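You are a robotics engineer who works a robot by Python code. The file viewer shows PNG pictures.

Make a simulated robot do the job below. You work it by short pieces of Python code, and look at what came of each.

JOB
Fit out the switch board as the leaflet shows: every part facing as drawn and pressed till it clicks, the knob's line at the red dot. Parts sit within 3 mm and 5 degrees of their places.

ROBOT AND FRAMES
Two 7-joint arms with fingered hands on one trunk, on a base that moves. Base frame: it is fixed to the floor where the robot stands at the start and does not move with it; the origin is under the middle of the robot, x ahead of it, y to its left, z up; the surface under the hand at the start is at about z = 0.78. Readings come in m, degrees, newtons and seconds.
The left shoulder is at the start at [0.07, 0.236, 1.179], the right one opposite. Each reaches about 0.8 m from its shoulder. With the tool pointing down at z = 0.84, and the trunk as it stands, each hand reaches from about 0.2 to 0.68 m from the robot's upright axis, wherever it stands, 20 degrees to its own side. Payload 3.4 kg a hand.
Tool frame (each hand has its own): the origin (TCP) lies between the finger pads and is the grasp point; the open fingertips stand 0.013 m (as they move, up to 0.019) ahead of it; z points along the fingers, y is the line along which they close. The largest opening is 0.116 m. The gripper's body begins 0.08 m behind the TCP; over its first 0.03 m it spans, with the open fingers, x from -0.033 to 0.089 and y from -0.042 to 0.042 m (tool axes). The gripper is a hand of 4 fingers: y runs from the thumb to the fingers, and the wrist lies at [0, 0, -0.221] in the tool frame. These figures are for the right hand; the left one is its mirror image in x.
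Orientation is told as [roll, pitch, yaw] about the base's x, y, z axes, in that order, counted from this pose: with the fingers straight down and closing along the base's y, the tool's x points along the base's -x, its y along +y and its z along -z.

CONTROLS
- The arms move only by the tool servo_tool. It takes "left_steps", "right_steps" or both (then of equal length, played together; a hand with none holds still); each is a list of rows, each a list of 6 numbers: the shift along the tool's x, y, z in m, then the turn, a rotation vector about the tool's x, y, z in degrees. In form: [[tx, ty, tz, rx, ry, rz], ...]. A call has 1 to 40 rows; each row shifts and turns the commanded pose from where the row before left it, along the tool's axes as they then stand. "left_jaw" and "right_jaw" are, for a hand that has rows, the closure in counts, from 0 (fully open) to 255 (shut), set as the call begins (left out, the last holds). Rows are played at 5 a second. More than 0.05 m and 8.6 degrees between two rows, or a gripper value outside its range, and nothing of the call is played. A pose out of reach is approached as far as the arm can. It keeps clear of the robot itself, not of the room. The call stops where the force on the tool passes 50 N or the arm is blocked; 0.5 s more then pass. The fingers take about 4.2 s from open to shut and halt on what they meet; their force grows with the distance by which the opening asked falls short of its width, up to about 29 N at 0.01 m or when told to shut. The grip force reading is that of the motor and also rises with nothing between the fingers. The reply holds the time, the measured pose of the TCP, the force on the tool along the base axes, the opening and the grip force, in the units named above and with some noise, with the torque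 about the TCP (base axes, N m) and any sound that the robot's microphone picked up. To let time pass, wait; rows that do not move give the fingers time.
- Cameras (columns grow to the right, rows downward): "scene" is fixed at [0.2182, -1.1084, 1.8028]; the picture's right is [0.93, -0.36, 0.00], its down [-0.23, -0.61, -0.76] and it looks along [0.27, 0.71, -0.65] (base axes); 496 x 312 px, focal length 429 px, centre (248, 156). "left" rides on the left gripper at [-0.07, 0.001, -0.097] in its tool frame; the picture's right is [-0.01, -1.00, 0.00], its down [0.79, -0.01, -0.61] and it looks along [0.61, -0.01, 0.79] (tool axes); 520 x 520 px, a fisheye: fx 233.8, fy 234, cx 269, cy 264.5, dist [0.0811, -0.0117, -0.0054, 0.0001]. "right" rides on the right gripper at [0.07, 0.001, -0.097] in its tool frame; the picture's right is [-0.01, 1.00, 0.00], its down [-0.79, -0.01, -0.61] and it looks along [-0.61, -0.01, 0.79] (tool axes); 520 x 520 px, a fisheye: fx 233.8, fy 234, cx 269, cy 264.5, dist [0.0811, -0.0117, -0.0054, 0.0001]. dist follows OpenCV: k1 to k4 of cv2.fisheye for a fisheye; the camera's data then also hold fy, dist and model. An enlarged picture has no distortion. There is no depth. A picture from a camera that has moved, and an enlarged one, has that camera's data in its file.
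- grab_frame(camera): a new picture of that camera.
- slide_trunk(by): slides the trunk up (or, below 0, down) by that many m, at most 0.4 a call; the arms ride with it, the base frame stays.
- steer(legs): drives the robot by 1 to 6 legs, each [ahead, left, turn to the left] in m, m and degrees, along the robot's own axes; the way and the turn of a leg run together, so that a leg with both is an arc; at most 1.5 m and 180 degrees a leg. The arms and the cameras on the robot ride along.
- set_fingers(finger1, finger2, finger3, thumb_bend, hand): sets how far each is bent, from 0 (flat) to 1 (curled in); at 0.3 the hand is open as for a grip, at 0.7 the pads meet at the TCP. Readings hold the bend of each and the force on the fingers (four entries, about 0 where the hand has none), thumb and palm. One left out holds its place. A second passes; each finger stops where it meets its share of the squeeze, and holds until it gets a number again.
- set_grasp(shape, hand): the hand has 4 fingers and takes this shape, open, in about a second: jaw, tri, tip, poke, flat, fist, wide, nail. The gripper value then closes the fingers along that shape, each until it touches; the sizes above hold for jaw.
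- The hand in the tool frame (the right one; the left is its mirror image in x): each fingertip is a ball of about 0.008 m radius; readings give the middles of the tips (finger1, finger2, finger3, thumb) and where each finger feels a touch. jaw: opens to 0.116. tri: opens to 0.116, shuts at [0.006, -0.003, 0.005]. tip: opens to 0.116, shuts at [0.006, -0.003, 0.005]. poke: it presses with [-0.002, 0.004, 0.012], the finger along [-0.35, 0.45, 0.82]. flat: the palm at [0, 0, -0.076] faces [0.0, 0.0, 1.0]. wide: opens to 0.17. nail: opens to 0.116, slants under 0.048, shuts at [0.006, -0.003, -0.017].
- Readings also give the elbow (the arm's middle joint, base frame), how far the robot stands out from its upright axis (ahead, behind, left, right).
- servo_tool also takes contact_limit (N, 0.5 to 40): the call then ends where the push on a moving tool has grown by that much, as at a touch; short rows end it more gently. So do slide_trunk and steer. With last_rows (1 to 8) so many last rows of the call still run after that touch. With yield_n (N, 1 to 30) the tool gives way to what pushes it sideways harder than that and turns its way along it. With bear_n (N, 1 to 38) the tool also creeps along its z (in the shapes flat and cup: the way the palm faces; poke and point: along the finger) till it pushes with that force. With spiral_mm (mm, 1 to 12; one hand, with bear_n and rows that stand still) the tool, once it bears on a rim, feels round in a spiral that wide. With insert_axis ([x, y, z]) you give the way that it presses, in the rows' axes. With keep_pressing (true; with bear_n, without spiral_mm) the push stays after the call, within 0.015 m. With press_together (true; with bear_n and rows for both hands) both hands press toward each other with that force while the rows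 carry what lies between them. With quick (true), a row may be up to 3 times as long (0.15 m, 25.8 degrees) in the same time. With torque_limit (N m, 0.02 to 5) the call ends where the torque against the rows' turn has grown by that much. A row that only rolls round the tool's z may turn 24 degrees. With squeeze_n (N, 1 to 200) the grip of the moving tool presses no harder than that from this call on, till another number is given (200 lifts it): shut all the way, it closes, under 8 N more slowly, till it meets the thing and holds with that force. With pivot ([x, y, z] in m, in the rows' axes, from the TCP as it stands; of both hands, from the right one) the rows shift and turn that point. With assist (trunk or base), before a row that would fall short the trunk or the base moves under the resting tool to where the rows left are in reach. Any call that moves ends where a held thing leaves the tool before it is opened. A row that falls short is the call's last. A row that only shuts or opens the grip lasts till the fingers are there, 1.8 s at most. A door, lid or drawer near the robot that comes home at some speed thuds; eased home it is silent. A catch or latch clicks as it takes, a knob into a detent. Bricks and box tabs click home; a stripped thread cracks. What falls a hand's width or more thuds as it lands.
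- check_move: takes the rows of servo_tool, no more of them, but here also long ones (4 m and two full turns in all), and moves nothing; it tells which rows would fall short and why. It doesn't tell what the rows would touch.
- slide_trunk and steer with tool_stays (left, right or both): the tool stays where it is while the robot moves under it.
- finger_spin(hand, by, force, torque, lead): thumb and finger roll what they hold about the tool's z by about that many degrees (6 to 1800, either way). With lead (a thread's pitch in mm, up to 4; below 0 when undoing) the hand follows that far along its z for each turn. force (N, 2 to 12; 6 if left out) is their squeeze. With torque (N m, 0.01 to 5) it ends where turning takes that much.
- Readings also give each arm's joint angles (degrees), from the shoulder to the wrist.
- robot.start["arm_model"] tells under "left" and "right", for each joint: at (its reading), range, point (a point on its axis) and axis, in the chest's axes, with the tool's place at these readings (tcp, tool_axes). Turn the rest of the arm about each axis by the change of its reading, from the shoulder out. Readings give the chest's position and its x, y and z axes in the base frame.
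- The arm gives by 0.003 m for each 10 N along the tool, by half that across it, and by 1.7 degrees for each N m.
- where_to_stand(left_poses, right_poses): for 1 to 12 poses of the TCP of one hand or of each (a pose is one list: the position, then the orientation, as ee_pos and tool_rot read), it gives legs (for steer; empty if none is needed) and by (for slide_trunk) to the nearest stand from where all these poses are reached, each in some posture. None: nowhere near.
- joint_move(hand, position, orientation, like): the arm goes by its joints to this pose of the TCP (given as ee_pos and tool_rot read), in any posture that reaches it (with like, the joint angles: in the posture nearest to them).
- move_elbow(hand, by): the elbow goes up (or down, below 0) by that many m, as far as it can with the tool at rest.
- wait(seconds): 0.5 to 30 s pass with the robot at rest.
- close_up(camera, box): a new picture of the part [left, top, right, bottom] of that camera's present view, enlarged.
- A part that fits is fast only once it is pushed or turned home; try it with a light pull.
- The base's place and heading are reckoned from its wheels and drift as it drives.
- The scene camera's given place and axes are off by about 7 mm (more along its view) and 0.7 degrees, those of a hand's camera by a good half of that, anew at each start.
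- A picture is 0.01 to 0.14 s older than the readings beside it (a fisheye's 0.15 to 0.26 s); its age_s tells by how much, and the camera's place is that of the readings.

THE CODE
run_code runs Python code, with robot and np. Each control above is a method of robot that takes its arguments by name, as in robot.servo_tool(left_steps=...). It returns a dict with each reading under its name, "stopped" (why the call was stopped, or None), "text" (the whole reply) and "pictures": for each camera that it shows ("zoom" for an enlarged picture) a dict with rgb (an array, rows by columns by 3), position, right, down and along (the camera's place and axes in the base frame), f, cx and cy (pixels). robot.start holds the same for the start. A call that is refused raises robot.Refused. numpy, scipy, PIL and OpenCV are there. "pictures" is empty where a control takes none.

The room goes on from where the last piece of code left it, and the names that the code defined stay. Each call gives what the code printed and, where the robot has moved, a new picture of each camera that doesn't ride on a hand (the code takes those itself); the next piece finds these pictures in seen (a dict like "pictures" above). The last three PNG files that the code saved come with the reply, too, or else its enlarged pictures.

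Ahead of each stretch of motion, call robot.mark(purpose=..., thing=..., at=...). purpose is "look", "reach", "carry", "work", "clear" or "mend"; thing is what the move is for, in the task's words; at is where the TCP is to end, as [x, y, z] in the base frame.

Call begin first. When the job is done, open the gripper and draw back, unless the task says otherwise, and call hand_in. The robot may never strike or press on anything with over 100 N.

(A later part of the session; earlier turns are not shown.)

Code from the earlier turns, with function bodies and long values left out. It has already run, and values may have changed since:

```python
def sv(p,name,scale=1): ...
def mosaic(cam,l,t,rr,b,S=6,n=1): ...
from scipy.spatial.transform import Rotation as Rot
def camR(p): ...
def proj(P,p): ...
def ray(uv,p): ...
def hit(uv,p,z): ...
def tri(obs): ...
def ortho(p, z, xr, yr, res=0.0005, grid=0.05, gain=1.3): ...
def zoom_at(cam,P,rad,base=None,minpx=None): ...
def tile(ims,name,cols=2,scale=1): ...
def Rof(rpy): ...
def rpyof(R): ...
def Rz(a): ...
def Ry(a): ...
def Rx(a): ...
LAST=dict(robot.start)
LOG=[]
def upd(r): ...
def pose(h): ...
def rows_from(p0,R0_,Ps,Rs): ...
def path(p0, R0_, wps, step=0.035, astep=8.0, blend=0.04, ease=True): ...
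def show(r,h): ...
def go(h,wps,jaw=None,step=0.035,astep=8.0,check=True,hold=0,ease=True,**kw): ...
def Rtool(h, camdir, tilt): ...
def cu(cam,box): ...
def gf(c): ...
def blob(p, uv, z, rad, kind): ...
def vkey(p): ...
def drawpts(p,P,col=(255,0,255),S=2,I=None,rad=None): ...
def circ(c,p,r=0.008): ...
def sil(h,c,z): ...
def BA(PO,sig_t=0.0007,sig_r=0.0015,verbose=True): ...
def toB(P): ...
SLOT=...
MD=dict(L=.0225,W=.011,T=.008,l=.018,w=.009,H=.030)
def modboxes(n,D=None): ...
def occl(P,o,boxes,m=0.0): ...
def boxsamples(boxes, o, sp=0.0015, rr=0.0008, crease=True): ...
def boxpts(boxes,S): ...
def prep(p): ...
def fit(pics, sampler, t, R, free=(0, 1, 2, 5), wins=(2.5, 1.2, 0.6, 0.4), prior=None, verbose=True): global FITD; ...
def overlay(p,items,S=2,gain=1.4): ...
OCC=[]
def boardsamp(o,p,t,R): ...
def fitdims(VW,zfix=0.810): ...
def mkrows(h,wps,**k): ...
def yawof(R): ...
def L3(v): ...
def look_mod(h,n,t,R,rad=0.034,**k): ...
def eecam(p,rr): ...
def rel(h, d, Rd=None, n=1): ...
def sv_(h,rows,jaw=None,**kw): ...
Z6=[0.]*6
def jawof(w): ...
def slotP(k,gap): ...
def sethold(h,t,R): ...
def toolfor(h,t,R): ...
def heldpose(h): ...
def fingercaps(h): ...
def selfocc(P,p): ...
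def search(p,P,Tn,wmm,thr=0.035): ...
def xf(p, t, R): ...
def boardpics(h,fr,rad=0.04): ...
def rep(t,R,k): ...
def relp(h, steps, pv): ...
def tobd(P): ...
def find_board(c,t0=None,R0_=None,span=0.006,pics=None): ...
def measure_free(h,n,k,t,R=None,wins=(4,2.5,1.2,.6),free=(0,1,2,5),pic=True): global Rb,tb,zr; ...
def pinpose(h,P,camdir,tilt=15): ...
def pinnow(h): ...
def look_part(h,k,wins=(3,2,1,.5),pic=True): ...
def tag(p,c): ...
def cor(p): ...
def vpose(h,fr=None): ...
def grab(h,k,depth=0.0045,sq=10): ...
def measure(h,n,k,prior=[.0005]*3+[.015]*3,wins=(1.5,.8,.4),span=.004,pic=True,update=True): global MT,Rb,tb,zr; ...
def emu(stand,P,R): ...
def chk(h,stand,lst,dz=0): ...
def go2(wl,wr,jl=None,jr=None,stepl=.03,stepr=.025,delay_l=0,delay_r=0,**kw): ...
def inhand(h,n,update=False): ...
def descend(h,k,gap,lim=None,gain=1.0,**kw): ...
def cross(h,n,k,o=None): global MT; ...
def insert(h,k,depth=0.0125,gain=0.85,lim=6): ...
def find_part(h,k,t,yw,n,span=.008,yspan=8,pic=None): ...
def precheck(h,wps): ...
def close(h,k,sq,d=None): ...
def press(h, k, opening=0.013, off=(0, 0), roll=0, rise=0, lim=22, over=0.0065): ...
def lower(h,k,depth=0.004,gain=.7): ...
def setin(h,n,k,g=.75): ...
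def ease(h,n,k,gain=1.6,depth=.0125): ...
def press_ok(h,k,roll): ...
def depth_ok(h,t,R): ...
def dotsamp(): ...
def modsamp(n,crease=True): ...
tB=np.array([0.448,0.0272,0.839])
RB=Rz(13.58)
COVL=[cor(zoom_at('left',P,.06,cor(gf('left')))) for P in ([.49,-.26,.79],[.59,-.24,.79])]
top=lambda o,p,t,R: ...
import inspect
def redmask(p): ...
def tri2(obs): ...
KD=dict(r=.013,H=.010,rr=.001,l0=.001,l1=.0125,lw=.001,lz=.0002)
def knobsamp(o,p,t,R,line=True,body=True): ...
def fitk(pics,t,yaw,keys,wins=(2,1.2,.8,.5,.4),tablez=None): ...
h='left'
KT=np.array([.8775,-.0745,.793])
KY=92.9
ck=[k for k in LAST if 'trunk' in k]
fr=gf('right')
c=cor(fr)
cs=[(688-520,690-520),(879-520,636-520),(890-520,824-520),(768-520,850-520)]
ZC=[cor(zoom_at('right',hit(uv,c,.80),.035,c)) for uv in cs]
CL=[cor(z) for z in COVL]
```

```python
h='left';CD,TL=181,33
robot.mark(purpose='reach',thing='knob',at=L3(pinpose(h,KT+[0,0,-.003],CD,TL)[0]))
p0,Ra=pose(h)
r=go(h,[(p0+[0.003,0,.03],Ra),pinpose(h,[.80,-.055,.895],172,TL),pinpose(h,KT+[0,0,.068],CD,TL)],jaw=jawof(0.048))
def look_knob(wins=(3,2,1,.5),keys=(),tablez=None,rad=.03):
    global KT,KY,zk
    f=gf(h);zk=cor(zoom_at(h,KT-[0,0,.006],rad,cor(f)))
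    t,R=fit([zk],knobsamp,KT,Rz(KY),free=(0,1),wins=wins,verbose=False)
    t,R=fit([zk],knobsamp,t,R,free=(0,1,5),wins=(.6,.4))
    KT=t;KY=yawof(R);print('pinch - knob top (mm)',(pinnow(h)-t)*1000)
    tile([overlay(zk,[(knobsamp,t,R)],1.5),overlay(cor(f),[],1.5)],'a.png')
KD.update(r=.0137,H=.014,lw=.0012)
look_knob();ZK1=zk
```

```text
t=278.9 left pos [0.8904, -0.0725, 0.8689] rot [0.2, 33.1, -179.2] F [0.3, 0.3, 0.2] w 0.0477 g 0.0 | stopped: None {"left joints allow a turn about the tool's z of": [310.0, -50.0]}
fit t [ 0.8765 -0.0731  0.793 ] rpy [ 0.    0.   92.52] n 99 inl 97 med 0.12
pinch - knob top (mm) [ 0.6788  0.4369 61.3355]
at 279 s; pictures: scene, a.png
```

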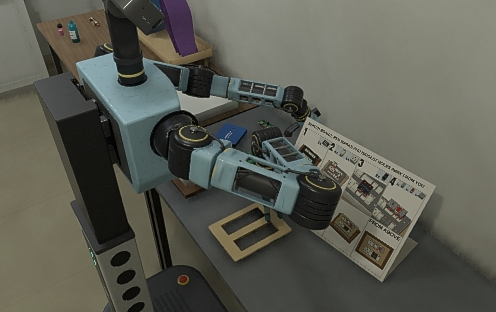

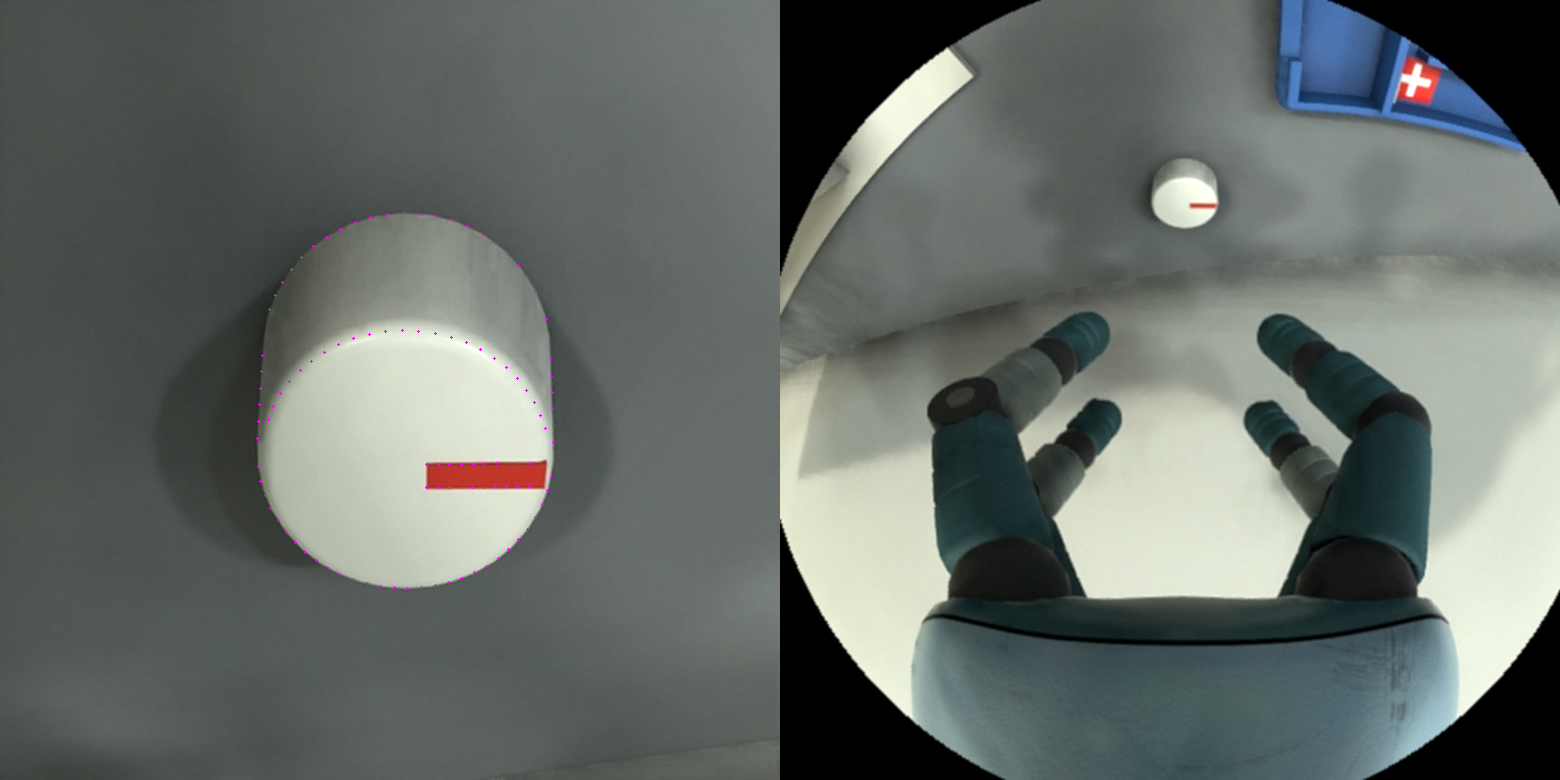

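```python
r=upd(robot.slide_trunk(by=-0.043));show(r,'left');show(r,'right');LOG.append(r)
look_knob();ZK2=zk
K0=dict(KD)
ZK1['cam']='scene';ZK2b=dict(ZK2);ZK2b['cam']='scene'
try:
    t,R=fitk([ZK1,ZK2b],KT,KY,['r','H','lw'],wins=(1,.6,.4))
except Exception as e: print(e)
KD.update(K0)
```

```text
t=280.1 left pos [0.8902, -0.0743, 0.826] rot [0.2, 33.1, -179.2] F [0.9, 1.4, 0.0] w 0.0477 g 0.1 | stopped: None {}
t=280.1 right pos [0.5874, -0.3024, 0.8432] rot [0.6, 0.0, 178.1] F [0.2, 0.4, -0.3] w 0.1156 g 0.2 | stopped: None {}
fit t [ 0.8761 -0.0754  0.793 ] rpy [ 0.    0.   92.09] n 108 inl 105 med 0.5
pinch - knob top (mm) [ 0.9528  0.9234 18.4355]
[ 0.8777 -0.0754  0.7917] 92.34636581692686 {'r': np.float64(13.82), 'H': np.float64(14.19), 'lw': np.float64(1.37)} med 0.19 146
at 280 s; pictures: scene, a.png
```

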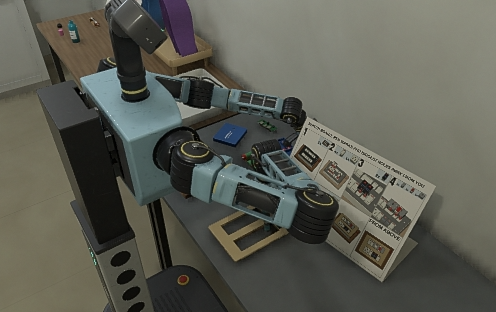

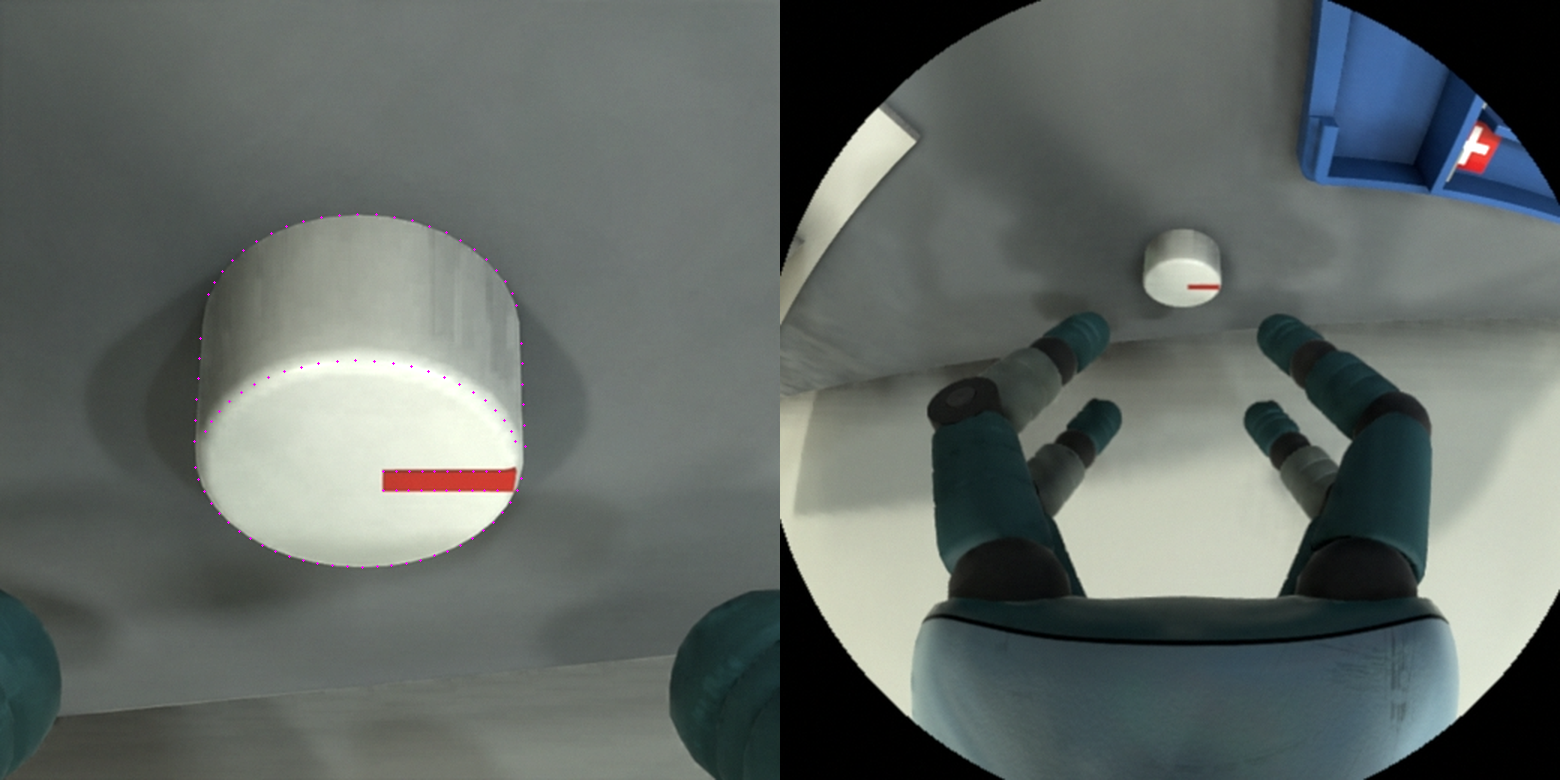

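```python
KD.update(r=.01385,H=.0141,lw=.00135,rr=.0017);KT=np.array([.8778,-.0756,.7916])
d=KT+[0,0,-.0045]-pinnow(h);d[:2]*=.7;print(d)
r=sv_(h,relp(h,[(d*[min(1,f*2),min(1,f*2),f],[0,0,0]) for f in (.2,.42,.62,.78,.88,.94,.98,1)],KT),contact_limit=2.5)
print(r['left_finger forces'],r['left_fingertips'],r.get('left_touch'))
look_knob(wins=(2,1,.5))
t,R=fit([zk],knobsamp,KT,Rz(KY),free=(0,1,2,5),wins=(.6,.4,.3));print((pinnow(h)-t)*1000)
```

```text
[ 0.0005 -0.0008 -0.0243]
t=282.2 left pos [0.8908, -0.0739, 0.805] rot [0.2, 32.9, -179.3] F [0.4, -0.9, 0.1] w 0.0477 g 0.0 | stopped: stopped in row 8 (left hand): the force on the tool changed by as much as was asked; the commanded pose now lies on the row's line, as far along as the tool got {'left_touch': [None, None, None, [-0.0227, -0.0348, 0.014]], "left joints allow a turn about the tool's z of": [310.0, -50.0], 'stopped in row 8 (left hand)': "the force on the tool changed by as much as was asked; the commanded pose now lies on the row's line, as far along as the tool got"}
[0.0, 0.1, 0.0, 0.1, 0.6, 0.1] [[-0.0189, 0.0325, 0.0054], [0.0199, 0.0323, 0.0054], [0.019, -0.0317, 0.0049], [-0.0171, -0.0318, 0.0048]] [None, None, None, [-0.0227, -0.0348, 0.014]]
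fit t [ 0.8815 -0.0754  0.7916] rpy [ 0.    0.   95.37] n 74 inl 64 med 0.59
pinch - knob top (mm) [-3.9066  1.3166 -1.1184]
fit t [ 0.8796 -0.0752  0.7925] rpy [ 0.   0.  94.9] n 64 inl 60 med 0.38
[-2.0666  1.1077 -2.0647]
at 282 s; pictures: scene, a.png
```

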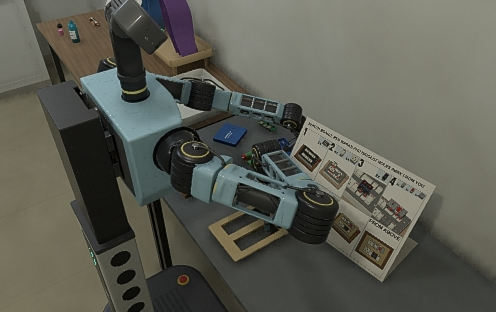

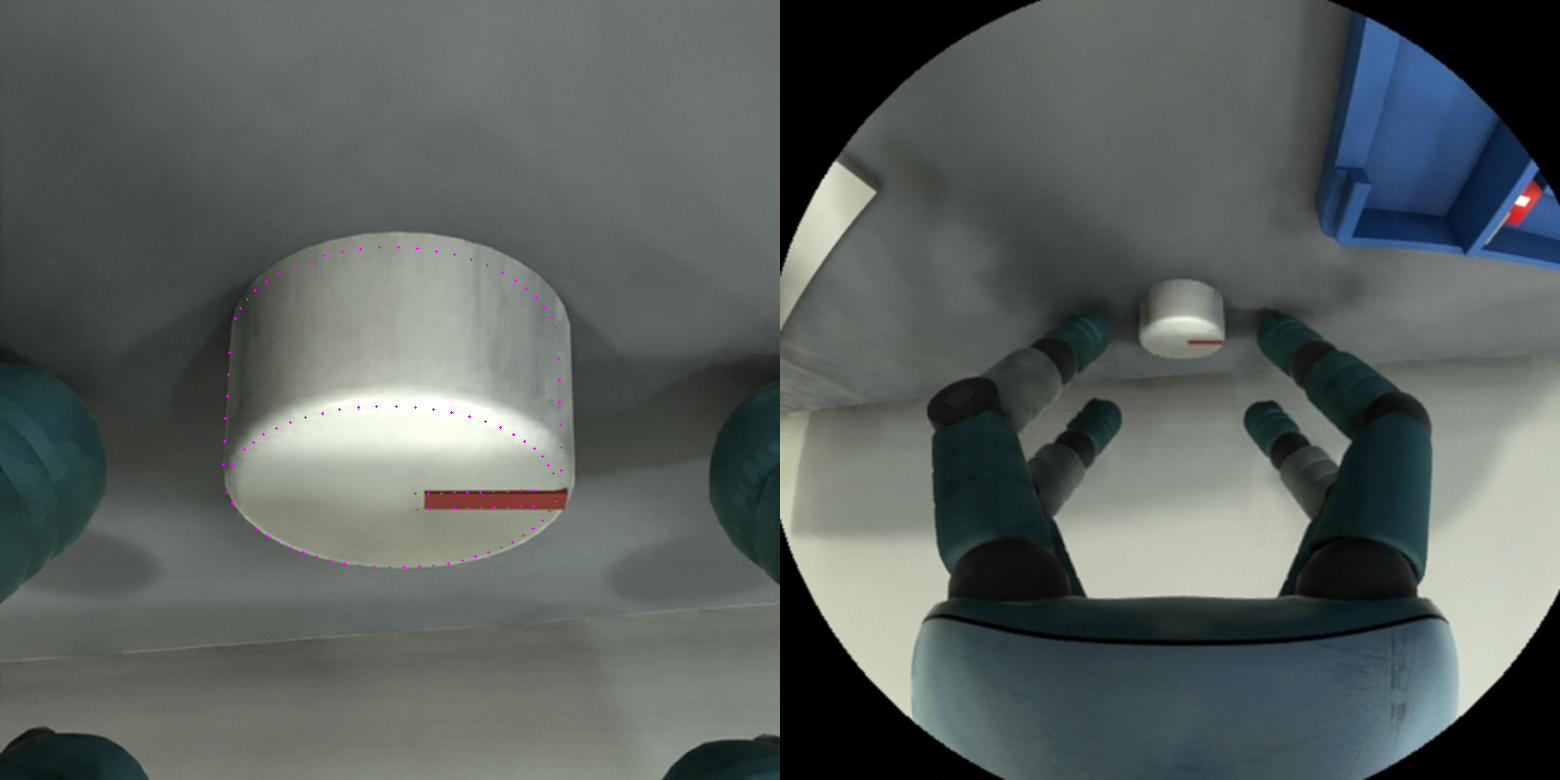

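```python
t,R=fit([zk],knobsamp,np.array([.875,-.075,.794]),Rz(92.3),free=(0,1,2),wins=(2,1.2,.6,.4))
t,R=fit([zk],knobsamp,t,R,free=(0,1,2,5),wins=(.4,.3));print((pinnow(h)-t)*1000)
tile([overlay(zk,[(knobsamp,t,R)],2)],'a.png',1);KT=t
```

```text
fit t [ 0.877  -0.0749  0.7938] rpy [ 0.   0.  92.3] n 94 inl 94 med 0.32
fit t [ 0.877  -0.0749  0.7938] rpy [ 0.    0.   93.16] n 90 inl 89 med 0.38
[ 0.5528  0.8043 -3.345 ]
at 282 s; pictures: a.png
```

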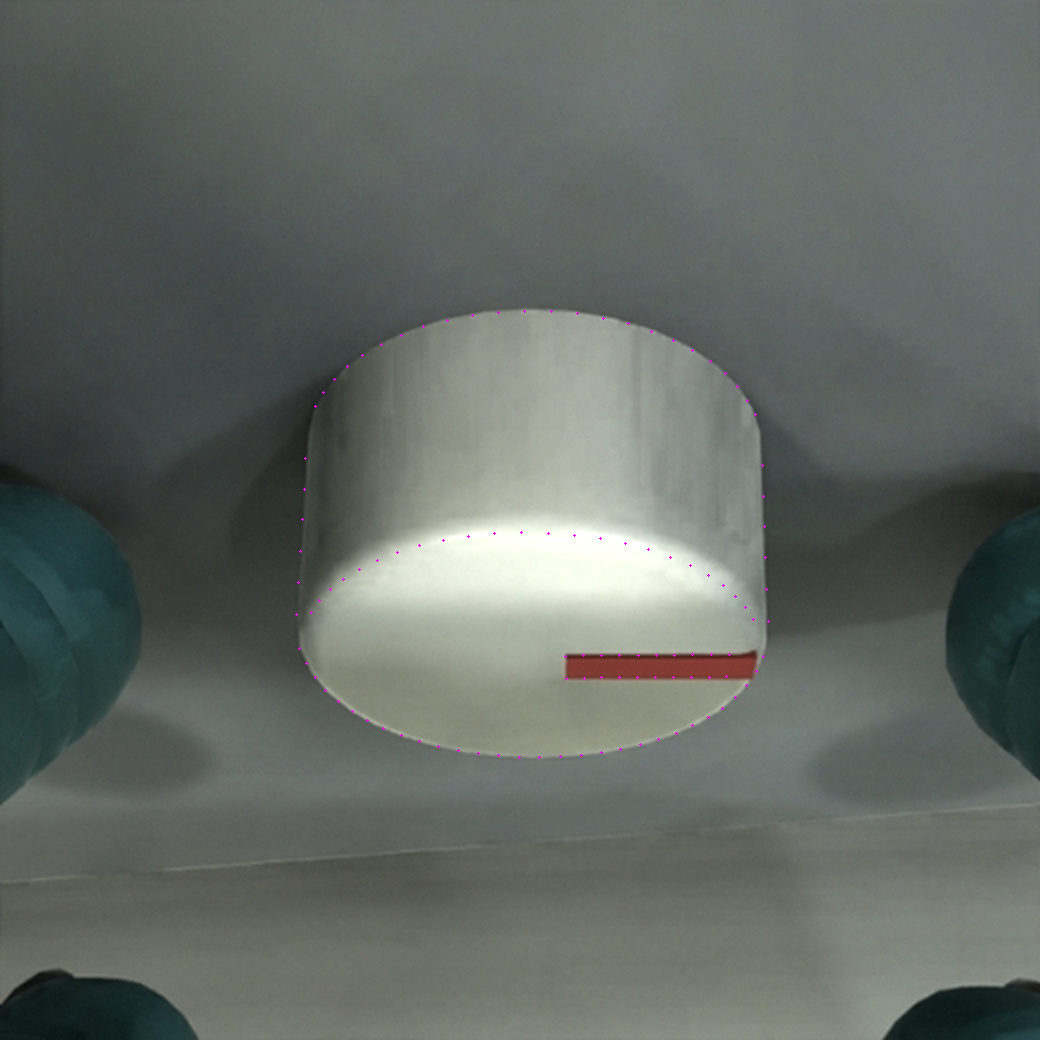

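```python
r=sv_(h,[Z6],jaw=255,squeeze_n=8)
print(r['left_finger forces'],r['left_fingertips'],r.get('left_touch'))
def knob_pic(t,rad=.022):
    return cor(zoom_at(h,t-[0,0,.006],rad,cor(gf(h))))
zk=knob_pic(KT)
t,R=fit([zk],knobsamp,KT,Rz(92.3),free=(0,1,2),wins=(2,1.2,.6,.4))
t,R=fit([zk],knobsamp,t,R,free=range(6),wins=(.6,.4,.3));print((pinnow(h)-t)*1000)
tile([overlay(zk,[(knobsamp,t,R)],2)],'a.png',1)
```

```text
t=285.0 left pos [0.8913, -0.0743, 0.8054] rot [0.3, 33.0, -179.1] F [0.6, 0.2, 1.8] w 0.0135 g 4.1 | stopped: None {'left_mean force': [0.11, -0.18, 0.95], 'left_touch': [[-0.0193, 0.0151, 0.0056], None, None, [-0.0184, -0.0127, 0.0055]], 'right_mean force': [0.03, -0.06, -0.13], "left joints allow a turn about the tool's z of": [310.0, -50.0]}
[3.9, 0.1, 0.0, 0.0, 3.6, 0.0] [[-0.0191, 0.0189, 0.0049], [0.0193, 0.0073, 0.0041], [0.0198, -0.0064, 0.0036], [-0.0179, -0.0181, 0.0044]] [[-0.0193, 0.0151, 0.0056], None, None, [-0.0184, -0.0127, 0.0055]]
fit t [ 0.8761 -0.0752  0.7942] rpy [ 0.   0.  92.3] n 77 inl 75 med 0.41
fit t [ 0.8764 -0.0754  0.7939] rpy [-0.85 -1.17 90.8 ] n 78 inl 78 med 0.09
[ 1.7002  0.9038 -3.0539]
at 285 s; pictures: scene, a.png
```

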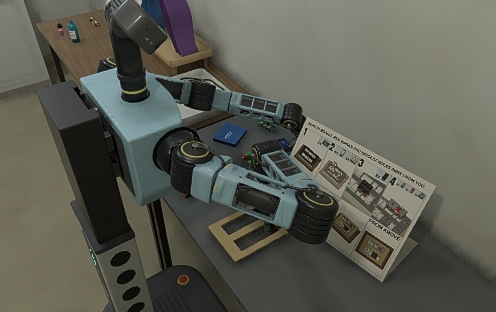

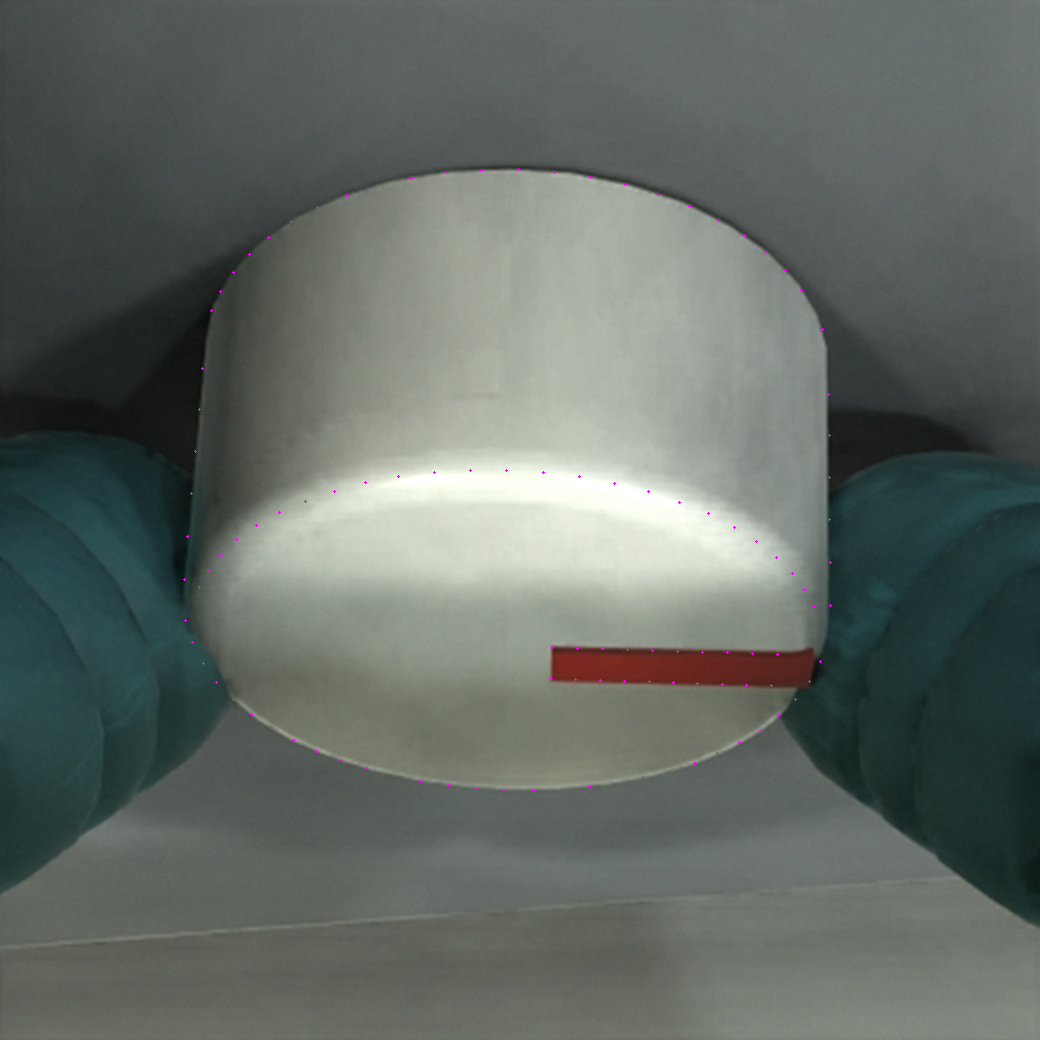

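```python
sethold(h,t,R)
KSEAT=slotP('F3',-.020)+[0,0,.015]
robot.mark(purpose='carry',thing='knob',at=L3(toolfor(h,KSEAT,RB)[0]))
r=sv_(h,relp(h,[([0,0,z],[0,0,0]) for z in (.002,.007,.013)],t))
def knob_inhand(pic=True,prior=None):
    global zk
    t2,R2=heldpose(h);zk=knob_pic(t2)
    t,R=fit([zk],knobsamp,t2,R2,free=range(6),wins=(1.5,.8,.4,.3),prior=[.002]*3+[.1]*3)
    d=(t-t2)*1000;a=Rot.from_matrix(R@R2.T).as_rotvec(degrees=True);print('change',d,a,LAST['left_finger forces'])
    if pic: tile([overlay(zk,[(knobsamp,t,R)],1.6)],'a.png',1)
    sethold(h,t,R);return np.abs(d).max()<1.2 and np.abs(a).max()<4 and LAST['left_grasp_force']>2
if knob_inhand():
    r=upd(robot.slide_trunk(by=0.10));show(r,'left');show(r,'right');LOG.append(r)
    knob_inhand()
```

```text
t=286.1 left pos [0.8898, -0.0722, 0.8152] rot [0.3, 33.0, -179.3] F [0.2, 0.6, 0.1] w 0.0142 g 3.3 | stopped: None {'left_touch': [[-0.0189, 0.0132, 0.0045], None, None, [-0.0191, -0.0126, 0.004]], "left joints allow a turn about the tool's z of": [310.0, -50.0]}
fit t [ 0.8748 -0.0733  0.8037] rpy [-1.39 -0.73 90.21] n 134 inl 134 med 0.03
change [-0.1    -0.0272 -0.0287] [-0.4388 -0.5518 -0.3968] [3.4, 0.0, 0.0, 0.0, 3.5, 0.1]
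t=288.0 left pos [0.8905, -0.0736, 0.915] rot [0.3, 32.9, -179.1] F [0.3, 0.1, 0.5] w 0.0142 g 3.5 | stopped: None {'left_touch': [[-0.0187, 0.0139, 0.0038], None, None, [-0.0186, -0.0119, 0.0042]]}
t=288.0 right pos [0.5884, -0.302, 0.9417] rot [0.6, -0.1, 178.1] F [-0.3, 0.4, 0.2] w 0.1156 g 0.1 | stopped: None {'left_touch': [[-0.0187, 0.0139, 0.0038], None, None, [-0.0186, -0.0119, 0.0042]]}
fit t [ 0.8757 -0.0747  0.9034] rpy [-0.85 -0.6  89.53] n 132 inl 132 med 0.03
change [ 0.185   0.0317 -0.1463] [-0.1245  0.4473 -0.8755] [3.4, 0.0, 0.1, 0.0, 3.5, 0.0]
at 288 s; pictures: scene, a.png
```

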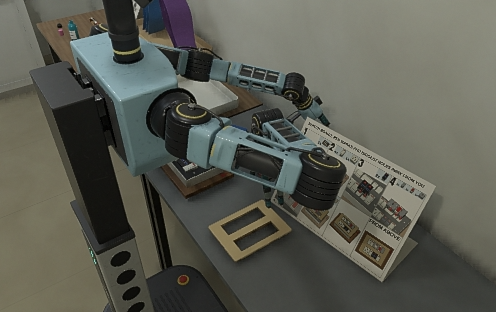

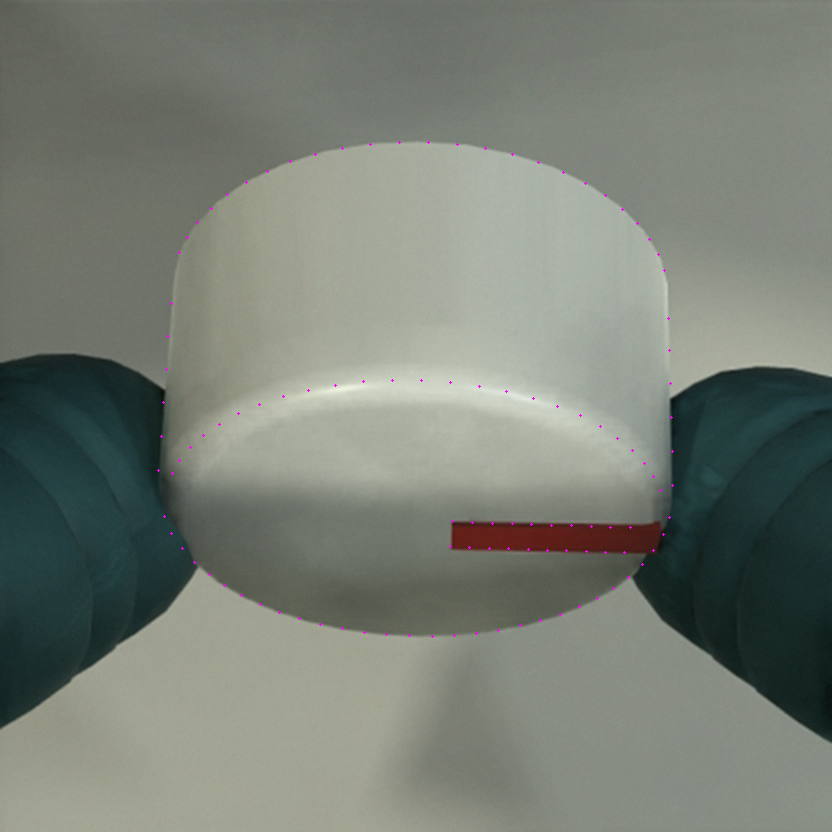

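```python
RT=slotP('F3',-.020);print(RT)
r=go(h,[toolfor(h,[.60,.01,.905],Rz(25)),toolfor(h,RT+[0,0,.036],RB)])
knob_inhand(pic=False)
def shaftsamp(o,p,t,R,rs=.003,hs=.010,ch=.0008):
    P=[];T=[];az=np.arctan2(o[1],o[0])
    for s in (-1,1):
        n=np.array([np.cos(az+s*1.54),np.sin(az+s*1.54),0])
        for z in np.linspace(.001,hs-.002,8): P.append(n*rs+[0,0,z]);T.append([0,0,1])
    for a in np.linspace(-1.2,1.2,9):
        n=np.array([np.cos(az+a),np.sin(az+a),0]);P.append(n*rs);T.append([-n[1],n[0],0])
        P.append(-n*(rs-ch)+[0,0,hs]);T.append([-n[1],n[0],0])
    return np.array(P),np.array(T,float),np.ones(len(P))
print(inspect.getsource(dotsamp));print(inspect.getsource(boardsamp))
f=gf(h);t2,R2=heldpose(h)
kb=[(np.array([-.015,-.015,-.015]),np.array([.015,.015,.001]))]
OCC[:]=[(kb,t2,R2)]
tb,Rb,bp=find_board(h,span=.005)
zs=cor(zoom_at(h,RT+[0,0,.004],.028,cor(f)));zr=xf(zs,tb,Rb)
tile([overlay(zr,[(shaftsamp,RT,RB),(dotsamp,RT,RB)],1.6),overlay(cor(f),[],1.6)],'a.png',2)
print(RB.T@(tobd(t2)-RT)*1000,Rot.from_matrix(Rb.T@R2).as_rotvec(degrees=True))
```

```text
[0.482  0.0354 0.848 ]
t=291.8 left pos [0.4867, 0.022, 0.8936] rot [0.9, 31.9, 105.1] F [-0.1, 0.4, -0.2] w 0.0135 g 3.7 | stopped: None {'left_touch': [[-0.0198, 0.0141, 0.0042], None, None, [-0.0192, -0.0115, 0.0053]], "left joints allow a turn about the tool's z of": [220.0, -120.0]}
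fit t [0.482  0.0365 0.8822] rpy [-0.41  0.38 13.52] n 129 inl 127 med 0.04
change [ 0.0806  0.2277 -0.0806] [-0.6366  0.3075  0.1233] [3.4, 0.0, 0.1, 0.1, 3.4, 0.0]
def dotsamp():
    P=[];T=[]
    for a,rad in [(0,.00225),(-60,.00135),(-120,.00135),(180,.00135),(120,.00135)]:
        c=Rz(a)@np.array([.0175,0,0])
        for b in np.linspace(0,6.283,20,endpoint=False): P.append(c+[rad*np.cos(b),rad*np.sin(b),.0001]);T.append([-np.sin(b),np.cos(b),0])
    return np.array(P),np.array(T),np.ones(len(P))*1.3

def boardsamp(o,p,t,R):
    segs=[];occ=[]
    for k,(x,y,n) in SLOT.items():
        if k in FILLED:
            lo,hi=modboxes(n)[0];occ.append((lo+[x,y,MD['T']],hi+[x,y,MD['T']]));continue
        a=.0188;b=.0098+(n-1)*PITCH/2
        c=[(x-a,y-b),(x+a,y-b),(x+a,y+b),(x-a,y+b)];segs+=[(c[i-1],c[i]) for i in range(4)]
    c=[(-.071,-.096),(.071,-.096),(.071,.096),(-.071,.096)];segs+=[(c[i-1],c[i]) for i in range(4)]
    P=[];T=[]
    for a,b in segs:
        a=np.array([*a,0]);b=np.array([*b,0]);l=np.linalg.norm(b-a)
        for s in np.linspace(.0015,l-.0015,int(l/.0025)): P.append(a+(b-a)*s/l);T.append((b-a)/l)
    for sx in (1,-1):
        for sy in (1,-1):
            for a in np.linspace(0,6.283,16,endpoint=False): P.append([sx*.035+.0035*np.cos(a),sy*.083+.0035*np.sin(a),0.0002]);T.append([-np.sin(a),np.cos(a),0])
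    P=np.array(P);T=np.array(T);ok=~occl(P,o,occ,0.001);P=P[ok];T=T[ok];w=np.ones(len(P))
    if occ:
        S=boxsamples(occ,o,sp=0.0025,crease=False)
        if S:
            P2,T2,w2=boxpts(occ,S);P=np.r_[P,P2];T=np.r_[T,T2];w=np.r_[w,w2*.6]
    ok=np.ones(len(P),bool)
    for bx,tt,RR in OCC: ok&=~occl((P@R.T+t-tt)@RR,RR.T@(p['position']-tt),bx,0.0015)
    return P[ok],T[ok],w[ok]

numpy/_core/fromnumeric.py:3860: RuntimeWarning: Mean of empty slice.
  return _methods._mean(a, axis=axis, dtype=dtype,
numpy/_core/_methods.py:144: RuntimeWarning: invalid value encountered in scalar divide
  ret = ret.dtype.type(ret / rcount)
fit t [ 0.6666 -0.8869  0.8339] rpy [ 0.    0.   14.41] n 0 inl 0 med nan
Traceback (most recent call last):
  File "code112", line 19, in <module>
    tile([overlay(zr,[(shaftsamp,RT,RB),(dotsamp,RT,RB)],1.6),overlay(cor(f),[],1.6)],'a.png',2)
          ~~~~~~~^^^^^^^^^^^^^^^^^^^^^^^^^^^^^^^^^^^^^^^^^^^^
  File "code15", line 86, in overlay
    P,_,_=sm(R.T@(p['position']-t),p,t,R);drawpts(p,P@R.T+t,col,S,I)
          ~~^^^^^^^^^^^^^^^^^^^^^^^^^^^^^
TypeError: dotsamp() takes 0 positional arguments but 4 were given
at 292 s; pictures: scene, 1340_zoom.png, 1341_zoom.png, 1342_zoom.png
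```

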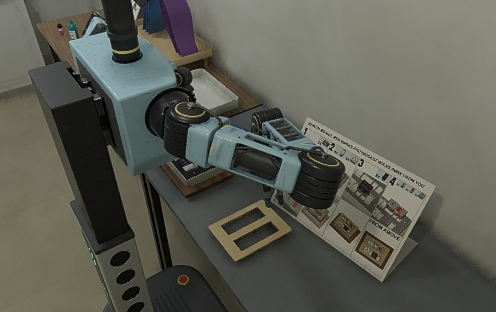

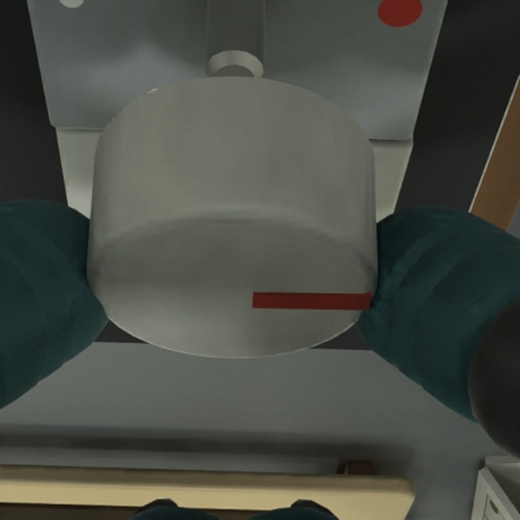

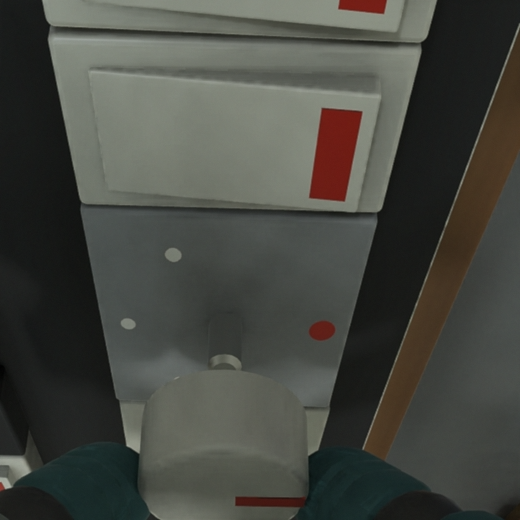

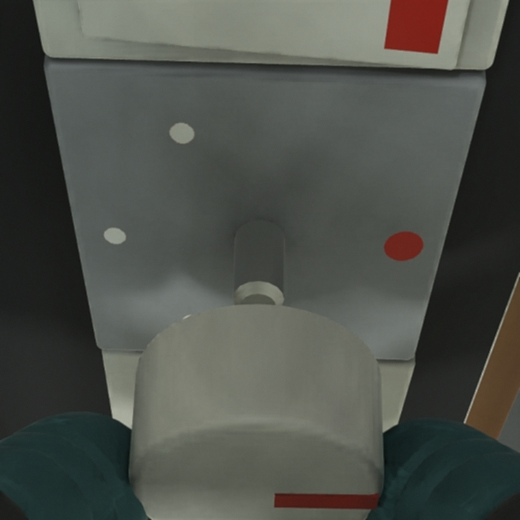

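```python
tb,Rb=tB.copy(),RB.copy()
def knobocc(W,p,t,R,m=.001):
    o=R.T@(p['position']-t);Q=(W-t)@R;oc=np.zeros(len(W),bool)
    for s in np.linspace(0,1,160):
        X=Q+(o-Q)*s*.6;oc|=(np.hypot(X[:,0],X[:,1])<KD['r']+m)&(X[:,2]<m)&(X[:,2]>-KD['H']-m)
    return oc
KH=[None]
def regsamp(o,p,t,R):
    P1,T1,w1=dotsamp();P2,T2,w2=shaftsamp(o,p,t,R)
    bx=[(np.array([-MD['L'],-.0227,-.009]),np.array([MD['L'],.0227,0]))]
    for y in (.0342,.057): bx.append((np.array([-MD['L'],y-.0113,-.009]),np.array([MD['L'],y+.0113,0])))
    P3,T3,w3=boxpts(bx,boxsamples(bx,o,sp=.0025,crease=False));k=np.abs(T3[:,1])>.9
    P=np.r_[P1,P2,P3[k]];T=np.r_[T1,T2,T3[k]];w=np.r_[w1,w2*.2,w3[k]*.5]
    ok=~knobocc(P@R.T+t,p,*KH[0]) if KH[0] is not None else np.ones(len(P),bool)
    return P[ok],T[ok],w[ok]
RG=[RT.copy(),RB.copy()]
def meas_knob(wins=(3,2,1,.5),held=True,free=(0,1,2,5)):
    global zs,KE
    if held: knob_inhand(pic=False);KH[0]=heldpose(h)
    t2,R2=KH[0]
    zs=cor(zoom_at(h,RG[0]+RB@[0,.012,.002],.032,cor(gf(h))))
    t,R=fit([zs],regsamp,RG[0],RB,free=(0,1,2),wins=wins,verbose=False)
    t,R=fit([zs],regsamp,t,R,free=free,wins=(.5,.3,.3));RG[:]=[t,R]
    e=R.T@(t2-R2[:,2]*KD['H']-t);rv=Rot.from_matrix(R.T@R2).as_rotvec(degrees=True);KE=(e,rv)
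    print('knob bottom centre vs regulator top (mm)',e*1000,'rot',rv)
    tile([overlay(zs,[(regsamp,t,R),(knobsamp,t2,R2)],1.6),overlay(zk,[(regsamp,t,R),(knobsamp,t2,R2)],1.6)],'a.png',2)
meas_knob()
t,R=fit([zs],regsamp,RG[0],RG[1],free=range(6),wins=(.3,.3))
```

```text
fit t [0.482  0.0366 0.8822] rpy [-0.62  0.34 13.21] n 133 inl 130 med 0.02
change [0.0089 0.0683 0.0585] [-0.1949 -0.0854 -0.317 ] [3.4, 0.0, 0.1, 0.1, 3.4, 0.0]
fit t [0.4819 0.0355 0.8461] rpy [ 0.    0.   13.54] n 126 inl 124 med 0.33
knob bottom centre vs regulator top (mm) [ 0.2292  0.8606 22.0256] rot [-0.6168  0.3423 -0.3341]
fit t [0.4819 0.0355 0.8461] rpy [-0.32  0.05 13.58] n 127 inl 124 med 0.28
at 292 s; pictures: a.png
```

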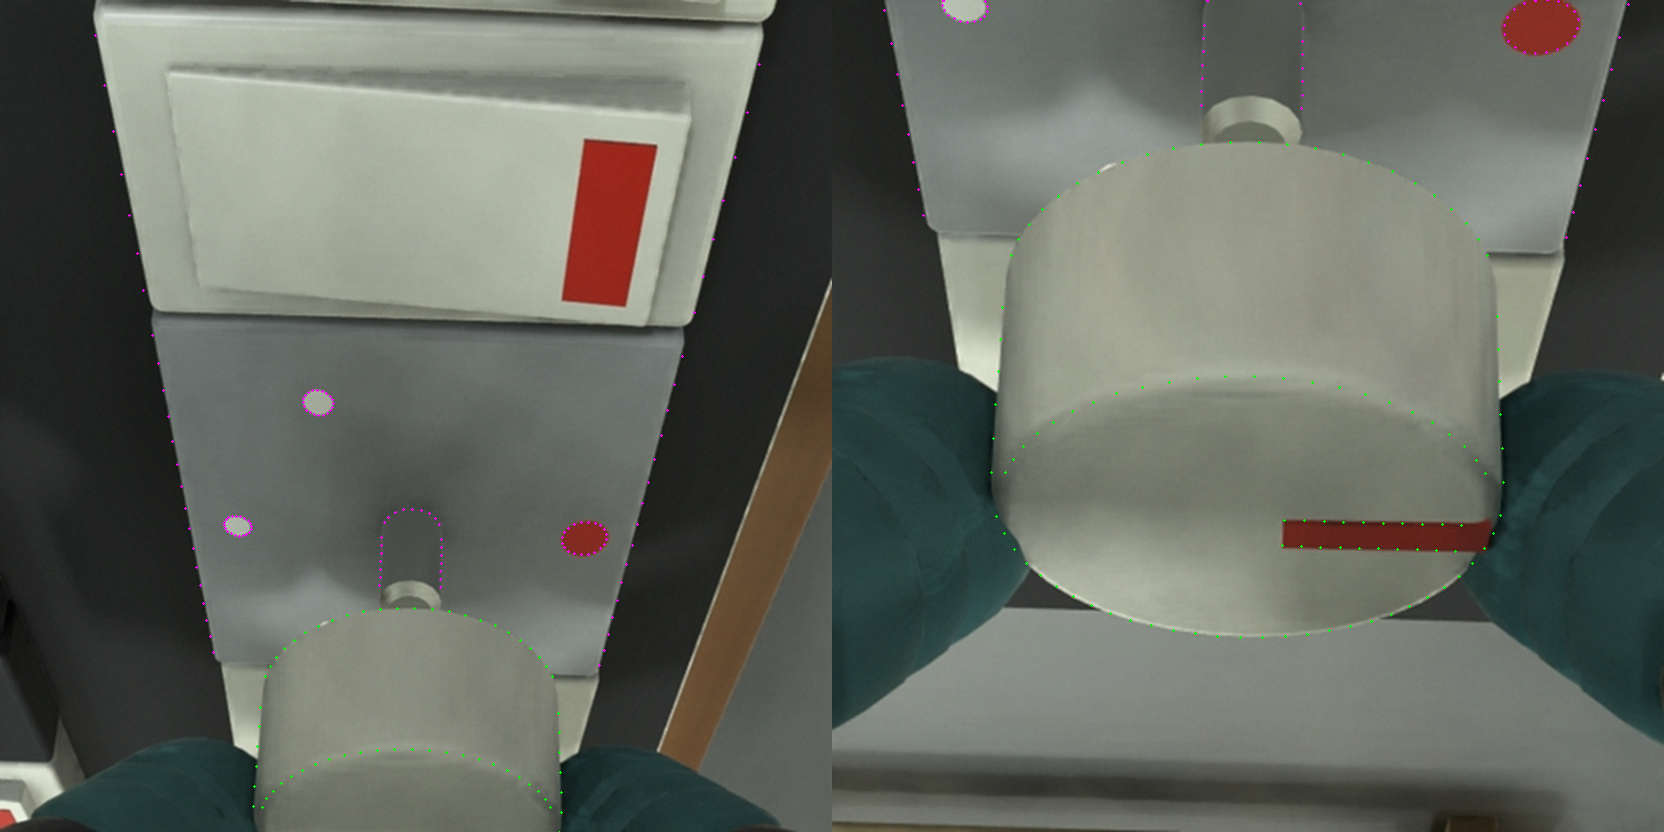

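```python
zR=cor(zoom_at('right',RG[0]+[0,0,.015],.03,cor(gf('right'))))
zS=cor(zoom_at('scene',RG[0]+[0,0,.015],.03,cor(gf('scene'))))
tile([overlay(zR,[(regsamp,*RG),(knobsamp,*KH[0])],2),overlay(zS,[],2)],'a.png',2)
for r in LOG:
    F=r['left_finger forces']
    if F[0]>2.5 and F[4]>2.5 and abs(r['left_contact_force'][2])<1.5 and r.get('left_touch') and r['left_touch'][0] and r['left_touch'][3]:
        a=np.array(r['left_fingertips']);print(r['time_s'],F[0],F[4],(a[0,1]-a[3,1]).round(4),round(r['left_touch'][0][1]-r['left_touch'][3][1],4))
```

```text
111.3 7.0 7.1 0.0564 0.0456
112.2 7.0 7.2 0.0572 0.0447
119.0 7.3 7.3 0.0557 0.0445
140.1 7.8 7.8 0.0568 0.0439
141.1 7.7 7.7 0.0568 0.0456
145.7 8.9 8.9 0.0562 0.0454
146.6 8.9 8.9 0.0562 0.045
230.5 7.0 7.2 0.0574 0.0456
231.3 7.3 7.2 0.0574 0.0452
234.9 7.3 7.4 0.0556 0.0454
236.0 7.4 7.3 0.0556 0.0447
257.9 3.5 3.5 0.0575 0.0448
262.6 3.4 3.5 0.0575 0.0449
263.7 3.5 3.5 0.0575 0.0445
265.2 3.6 3.4 0.0564 0.0447
267.0 4.0 2.9 0.0563 0.0456
286.1 3.4 3.5 0.037 0.0258
288.0 3.4 3.5 0.037 0.0258
291.8 3.4 3.4 0.037 0.0256
at 292 s; pictures: none, as the robot has not moved
```

```python
tile([overlay(zR,[(regsamp,*RG),(knobsamp,*KH[0])],2),overlay(zR,[],2)],'kn1.png',2)
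tile([overlay(zS,[],2)],'kn2.png',1)
```

```text
at 292 s; pictures: kn2.png
```

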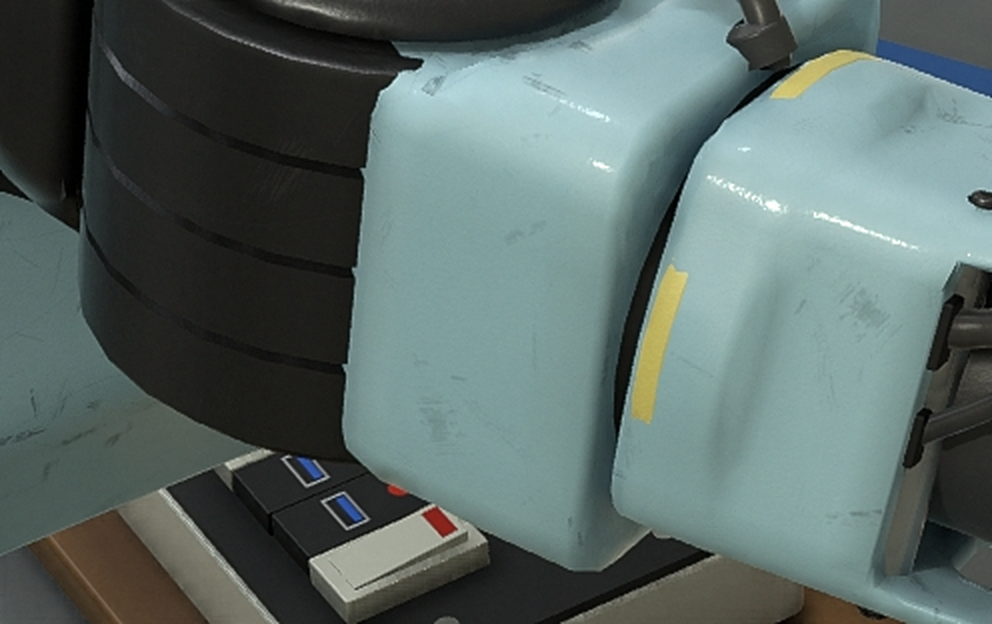

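```python
tile([overlay(zR,[(regsamp,*RG),(knobsamp,*KH[0])],3)[330:1230,330:1230],overlay(zR,[],3)[330:1230,330:1230]],'kn1.png',2)
```

```text
at 292 s; pictures: kn1.png
```

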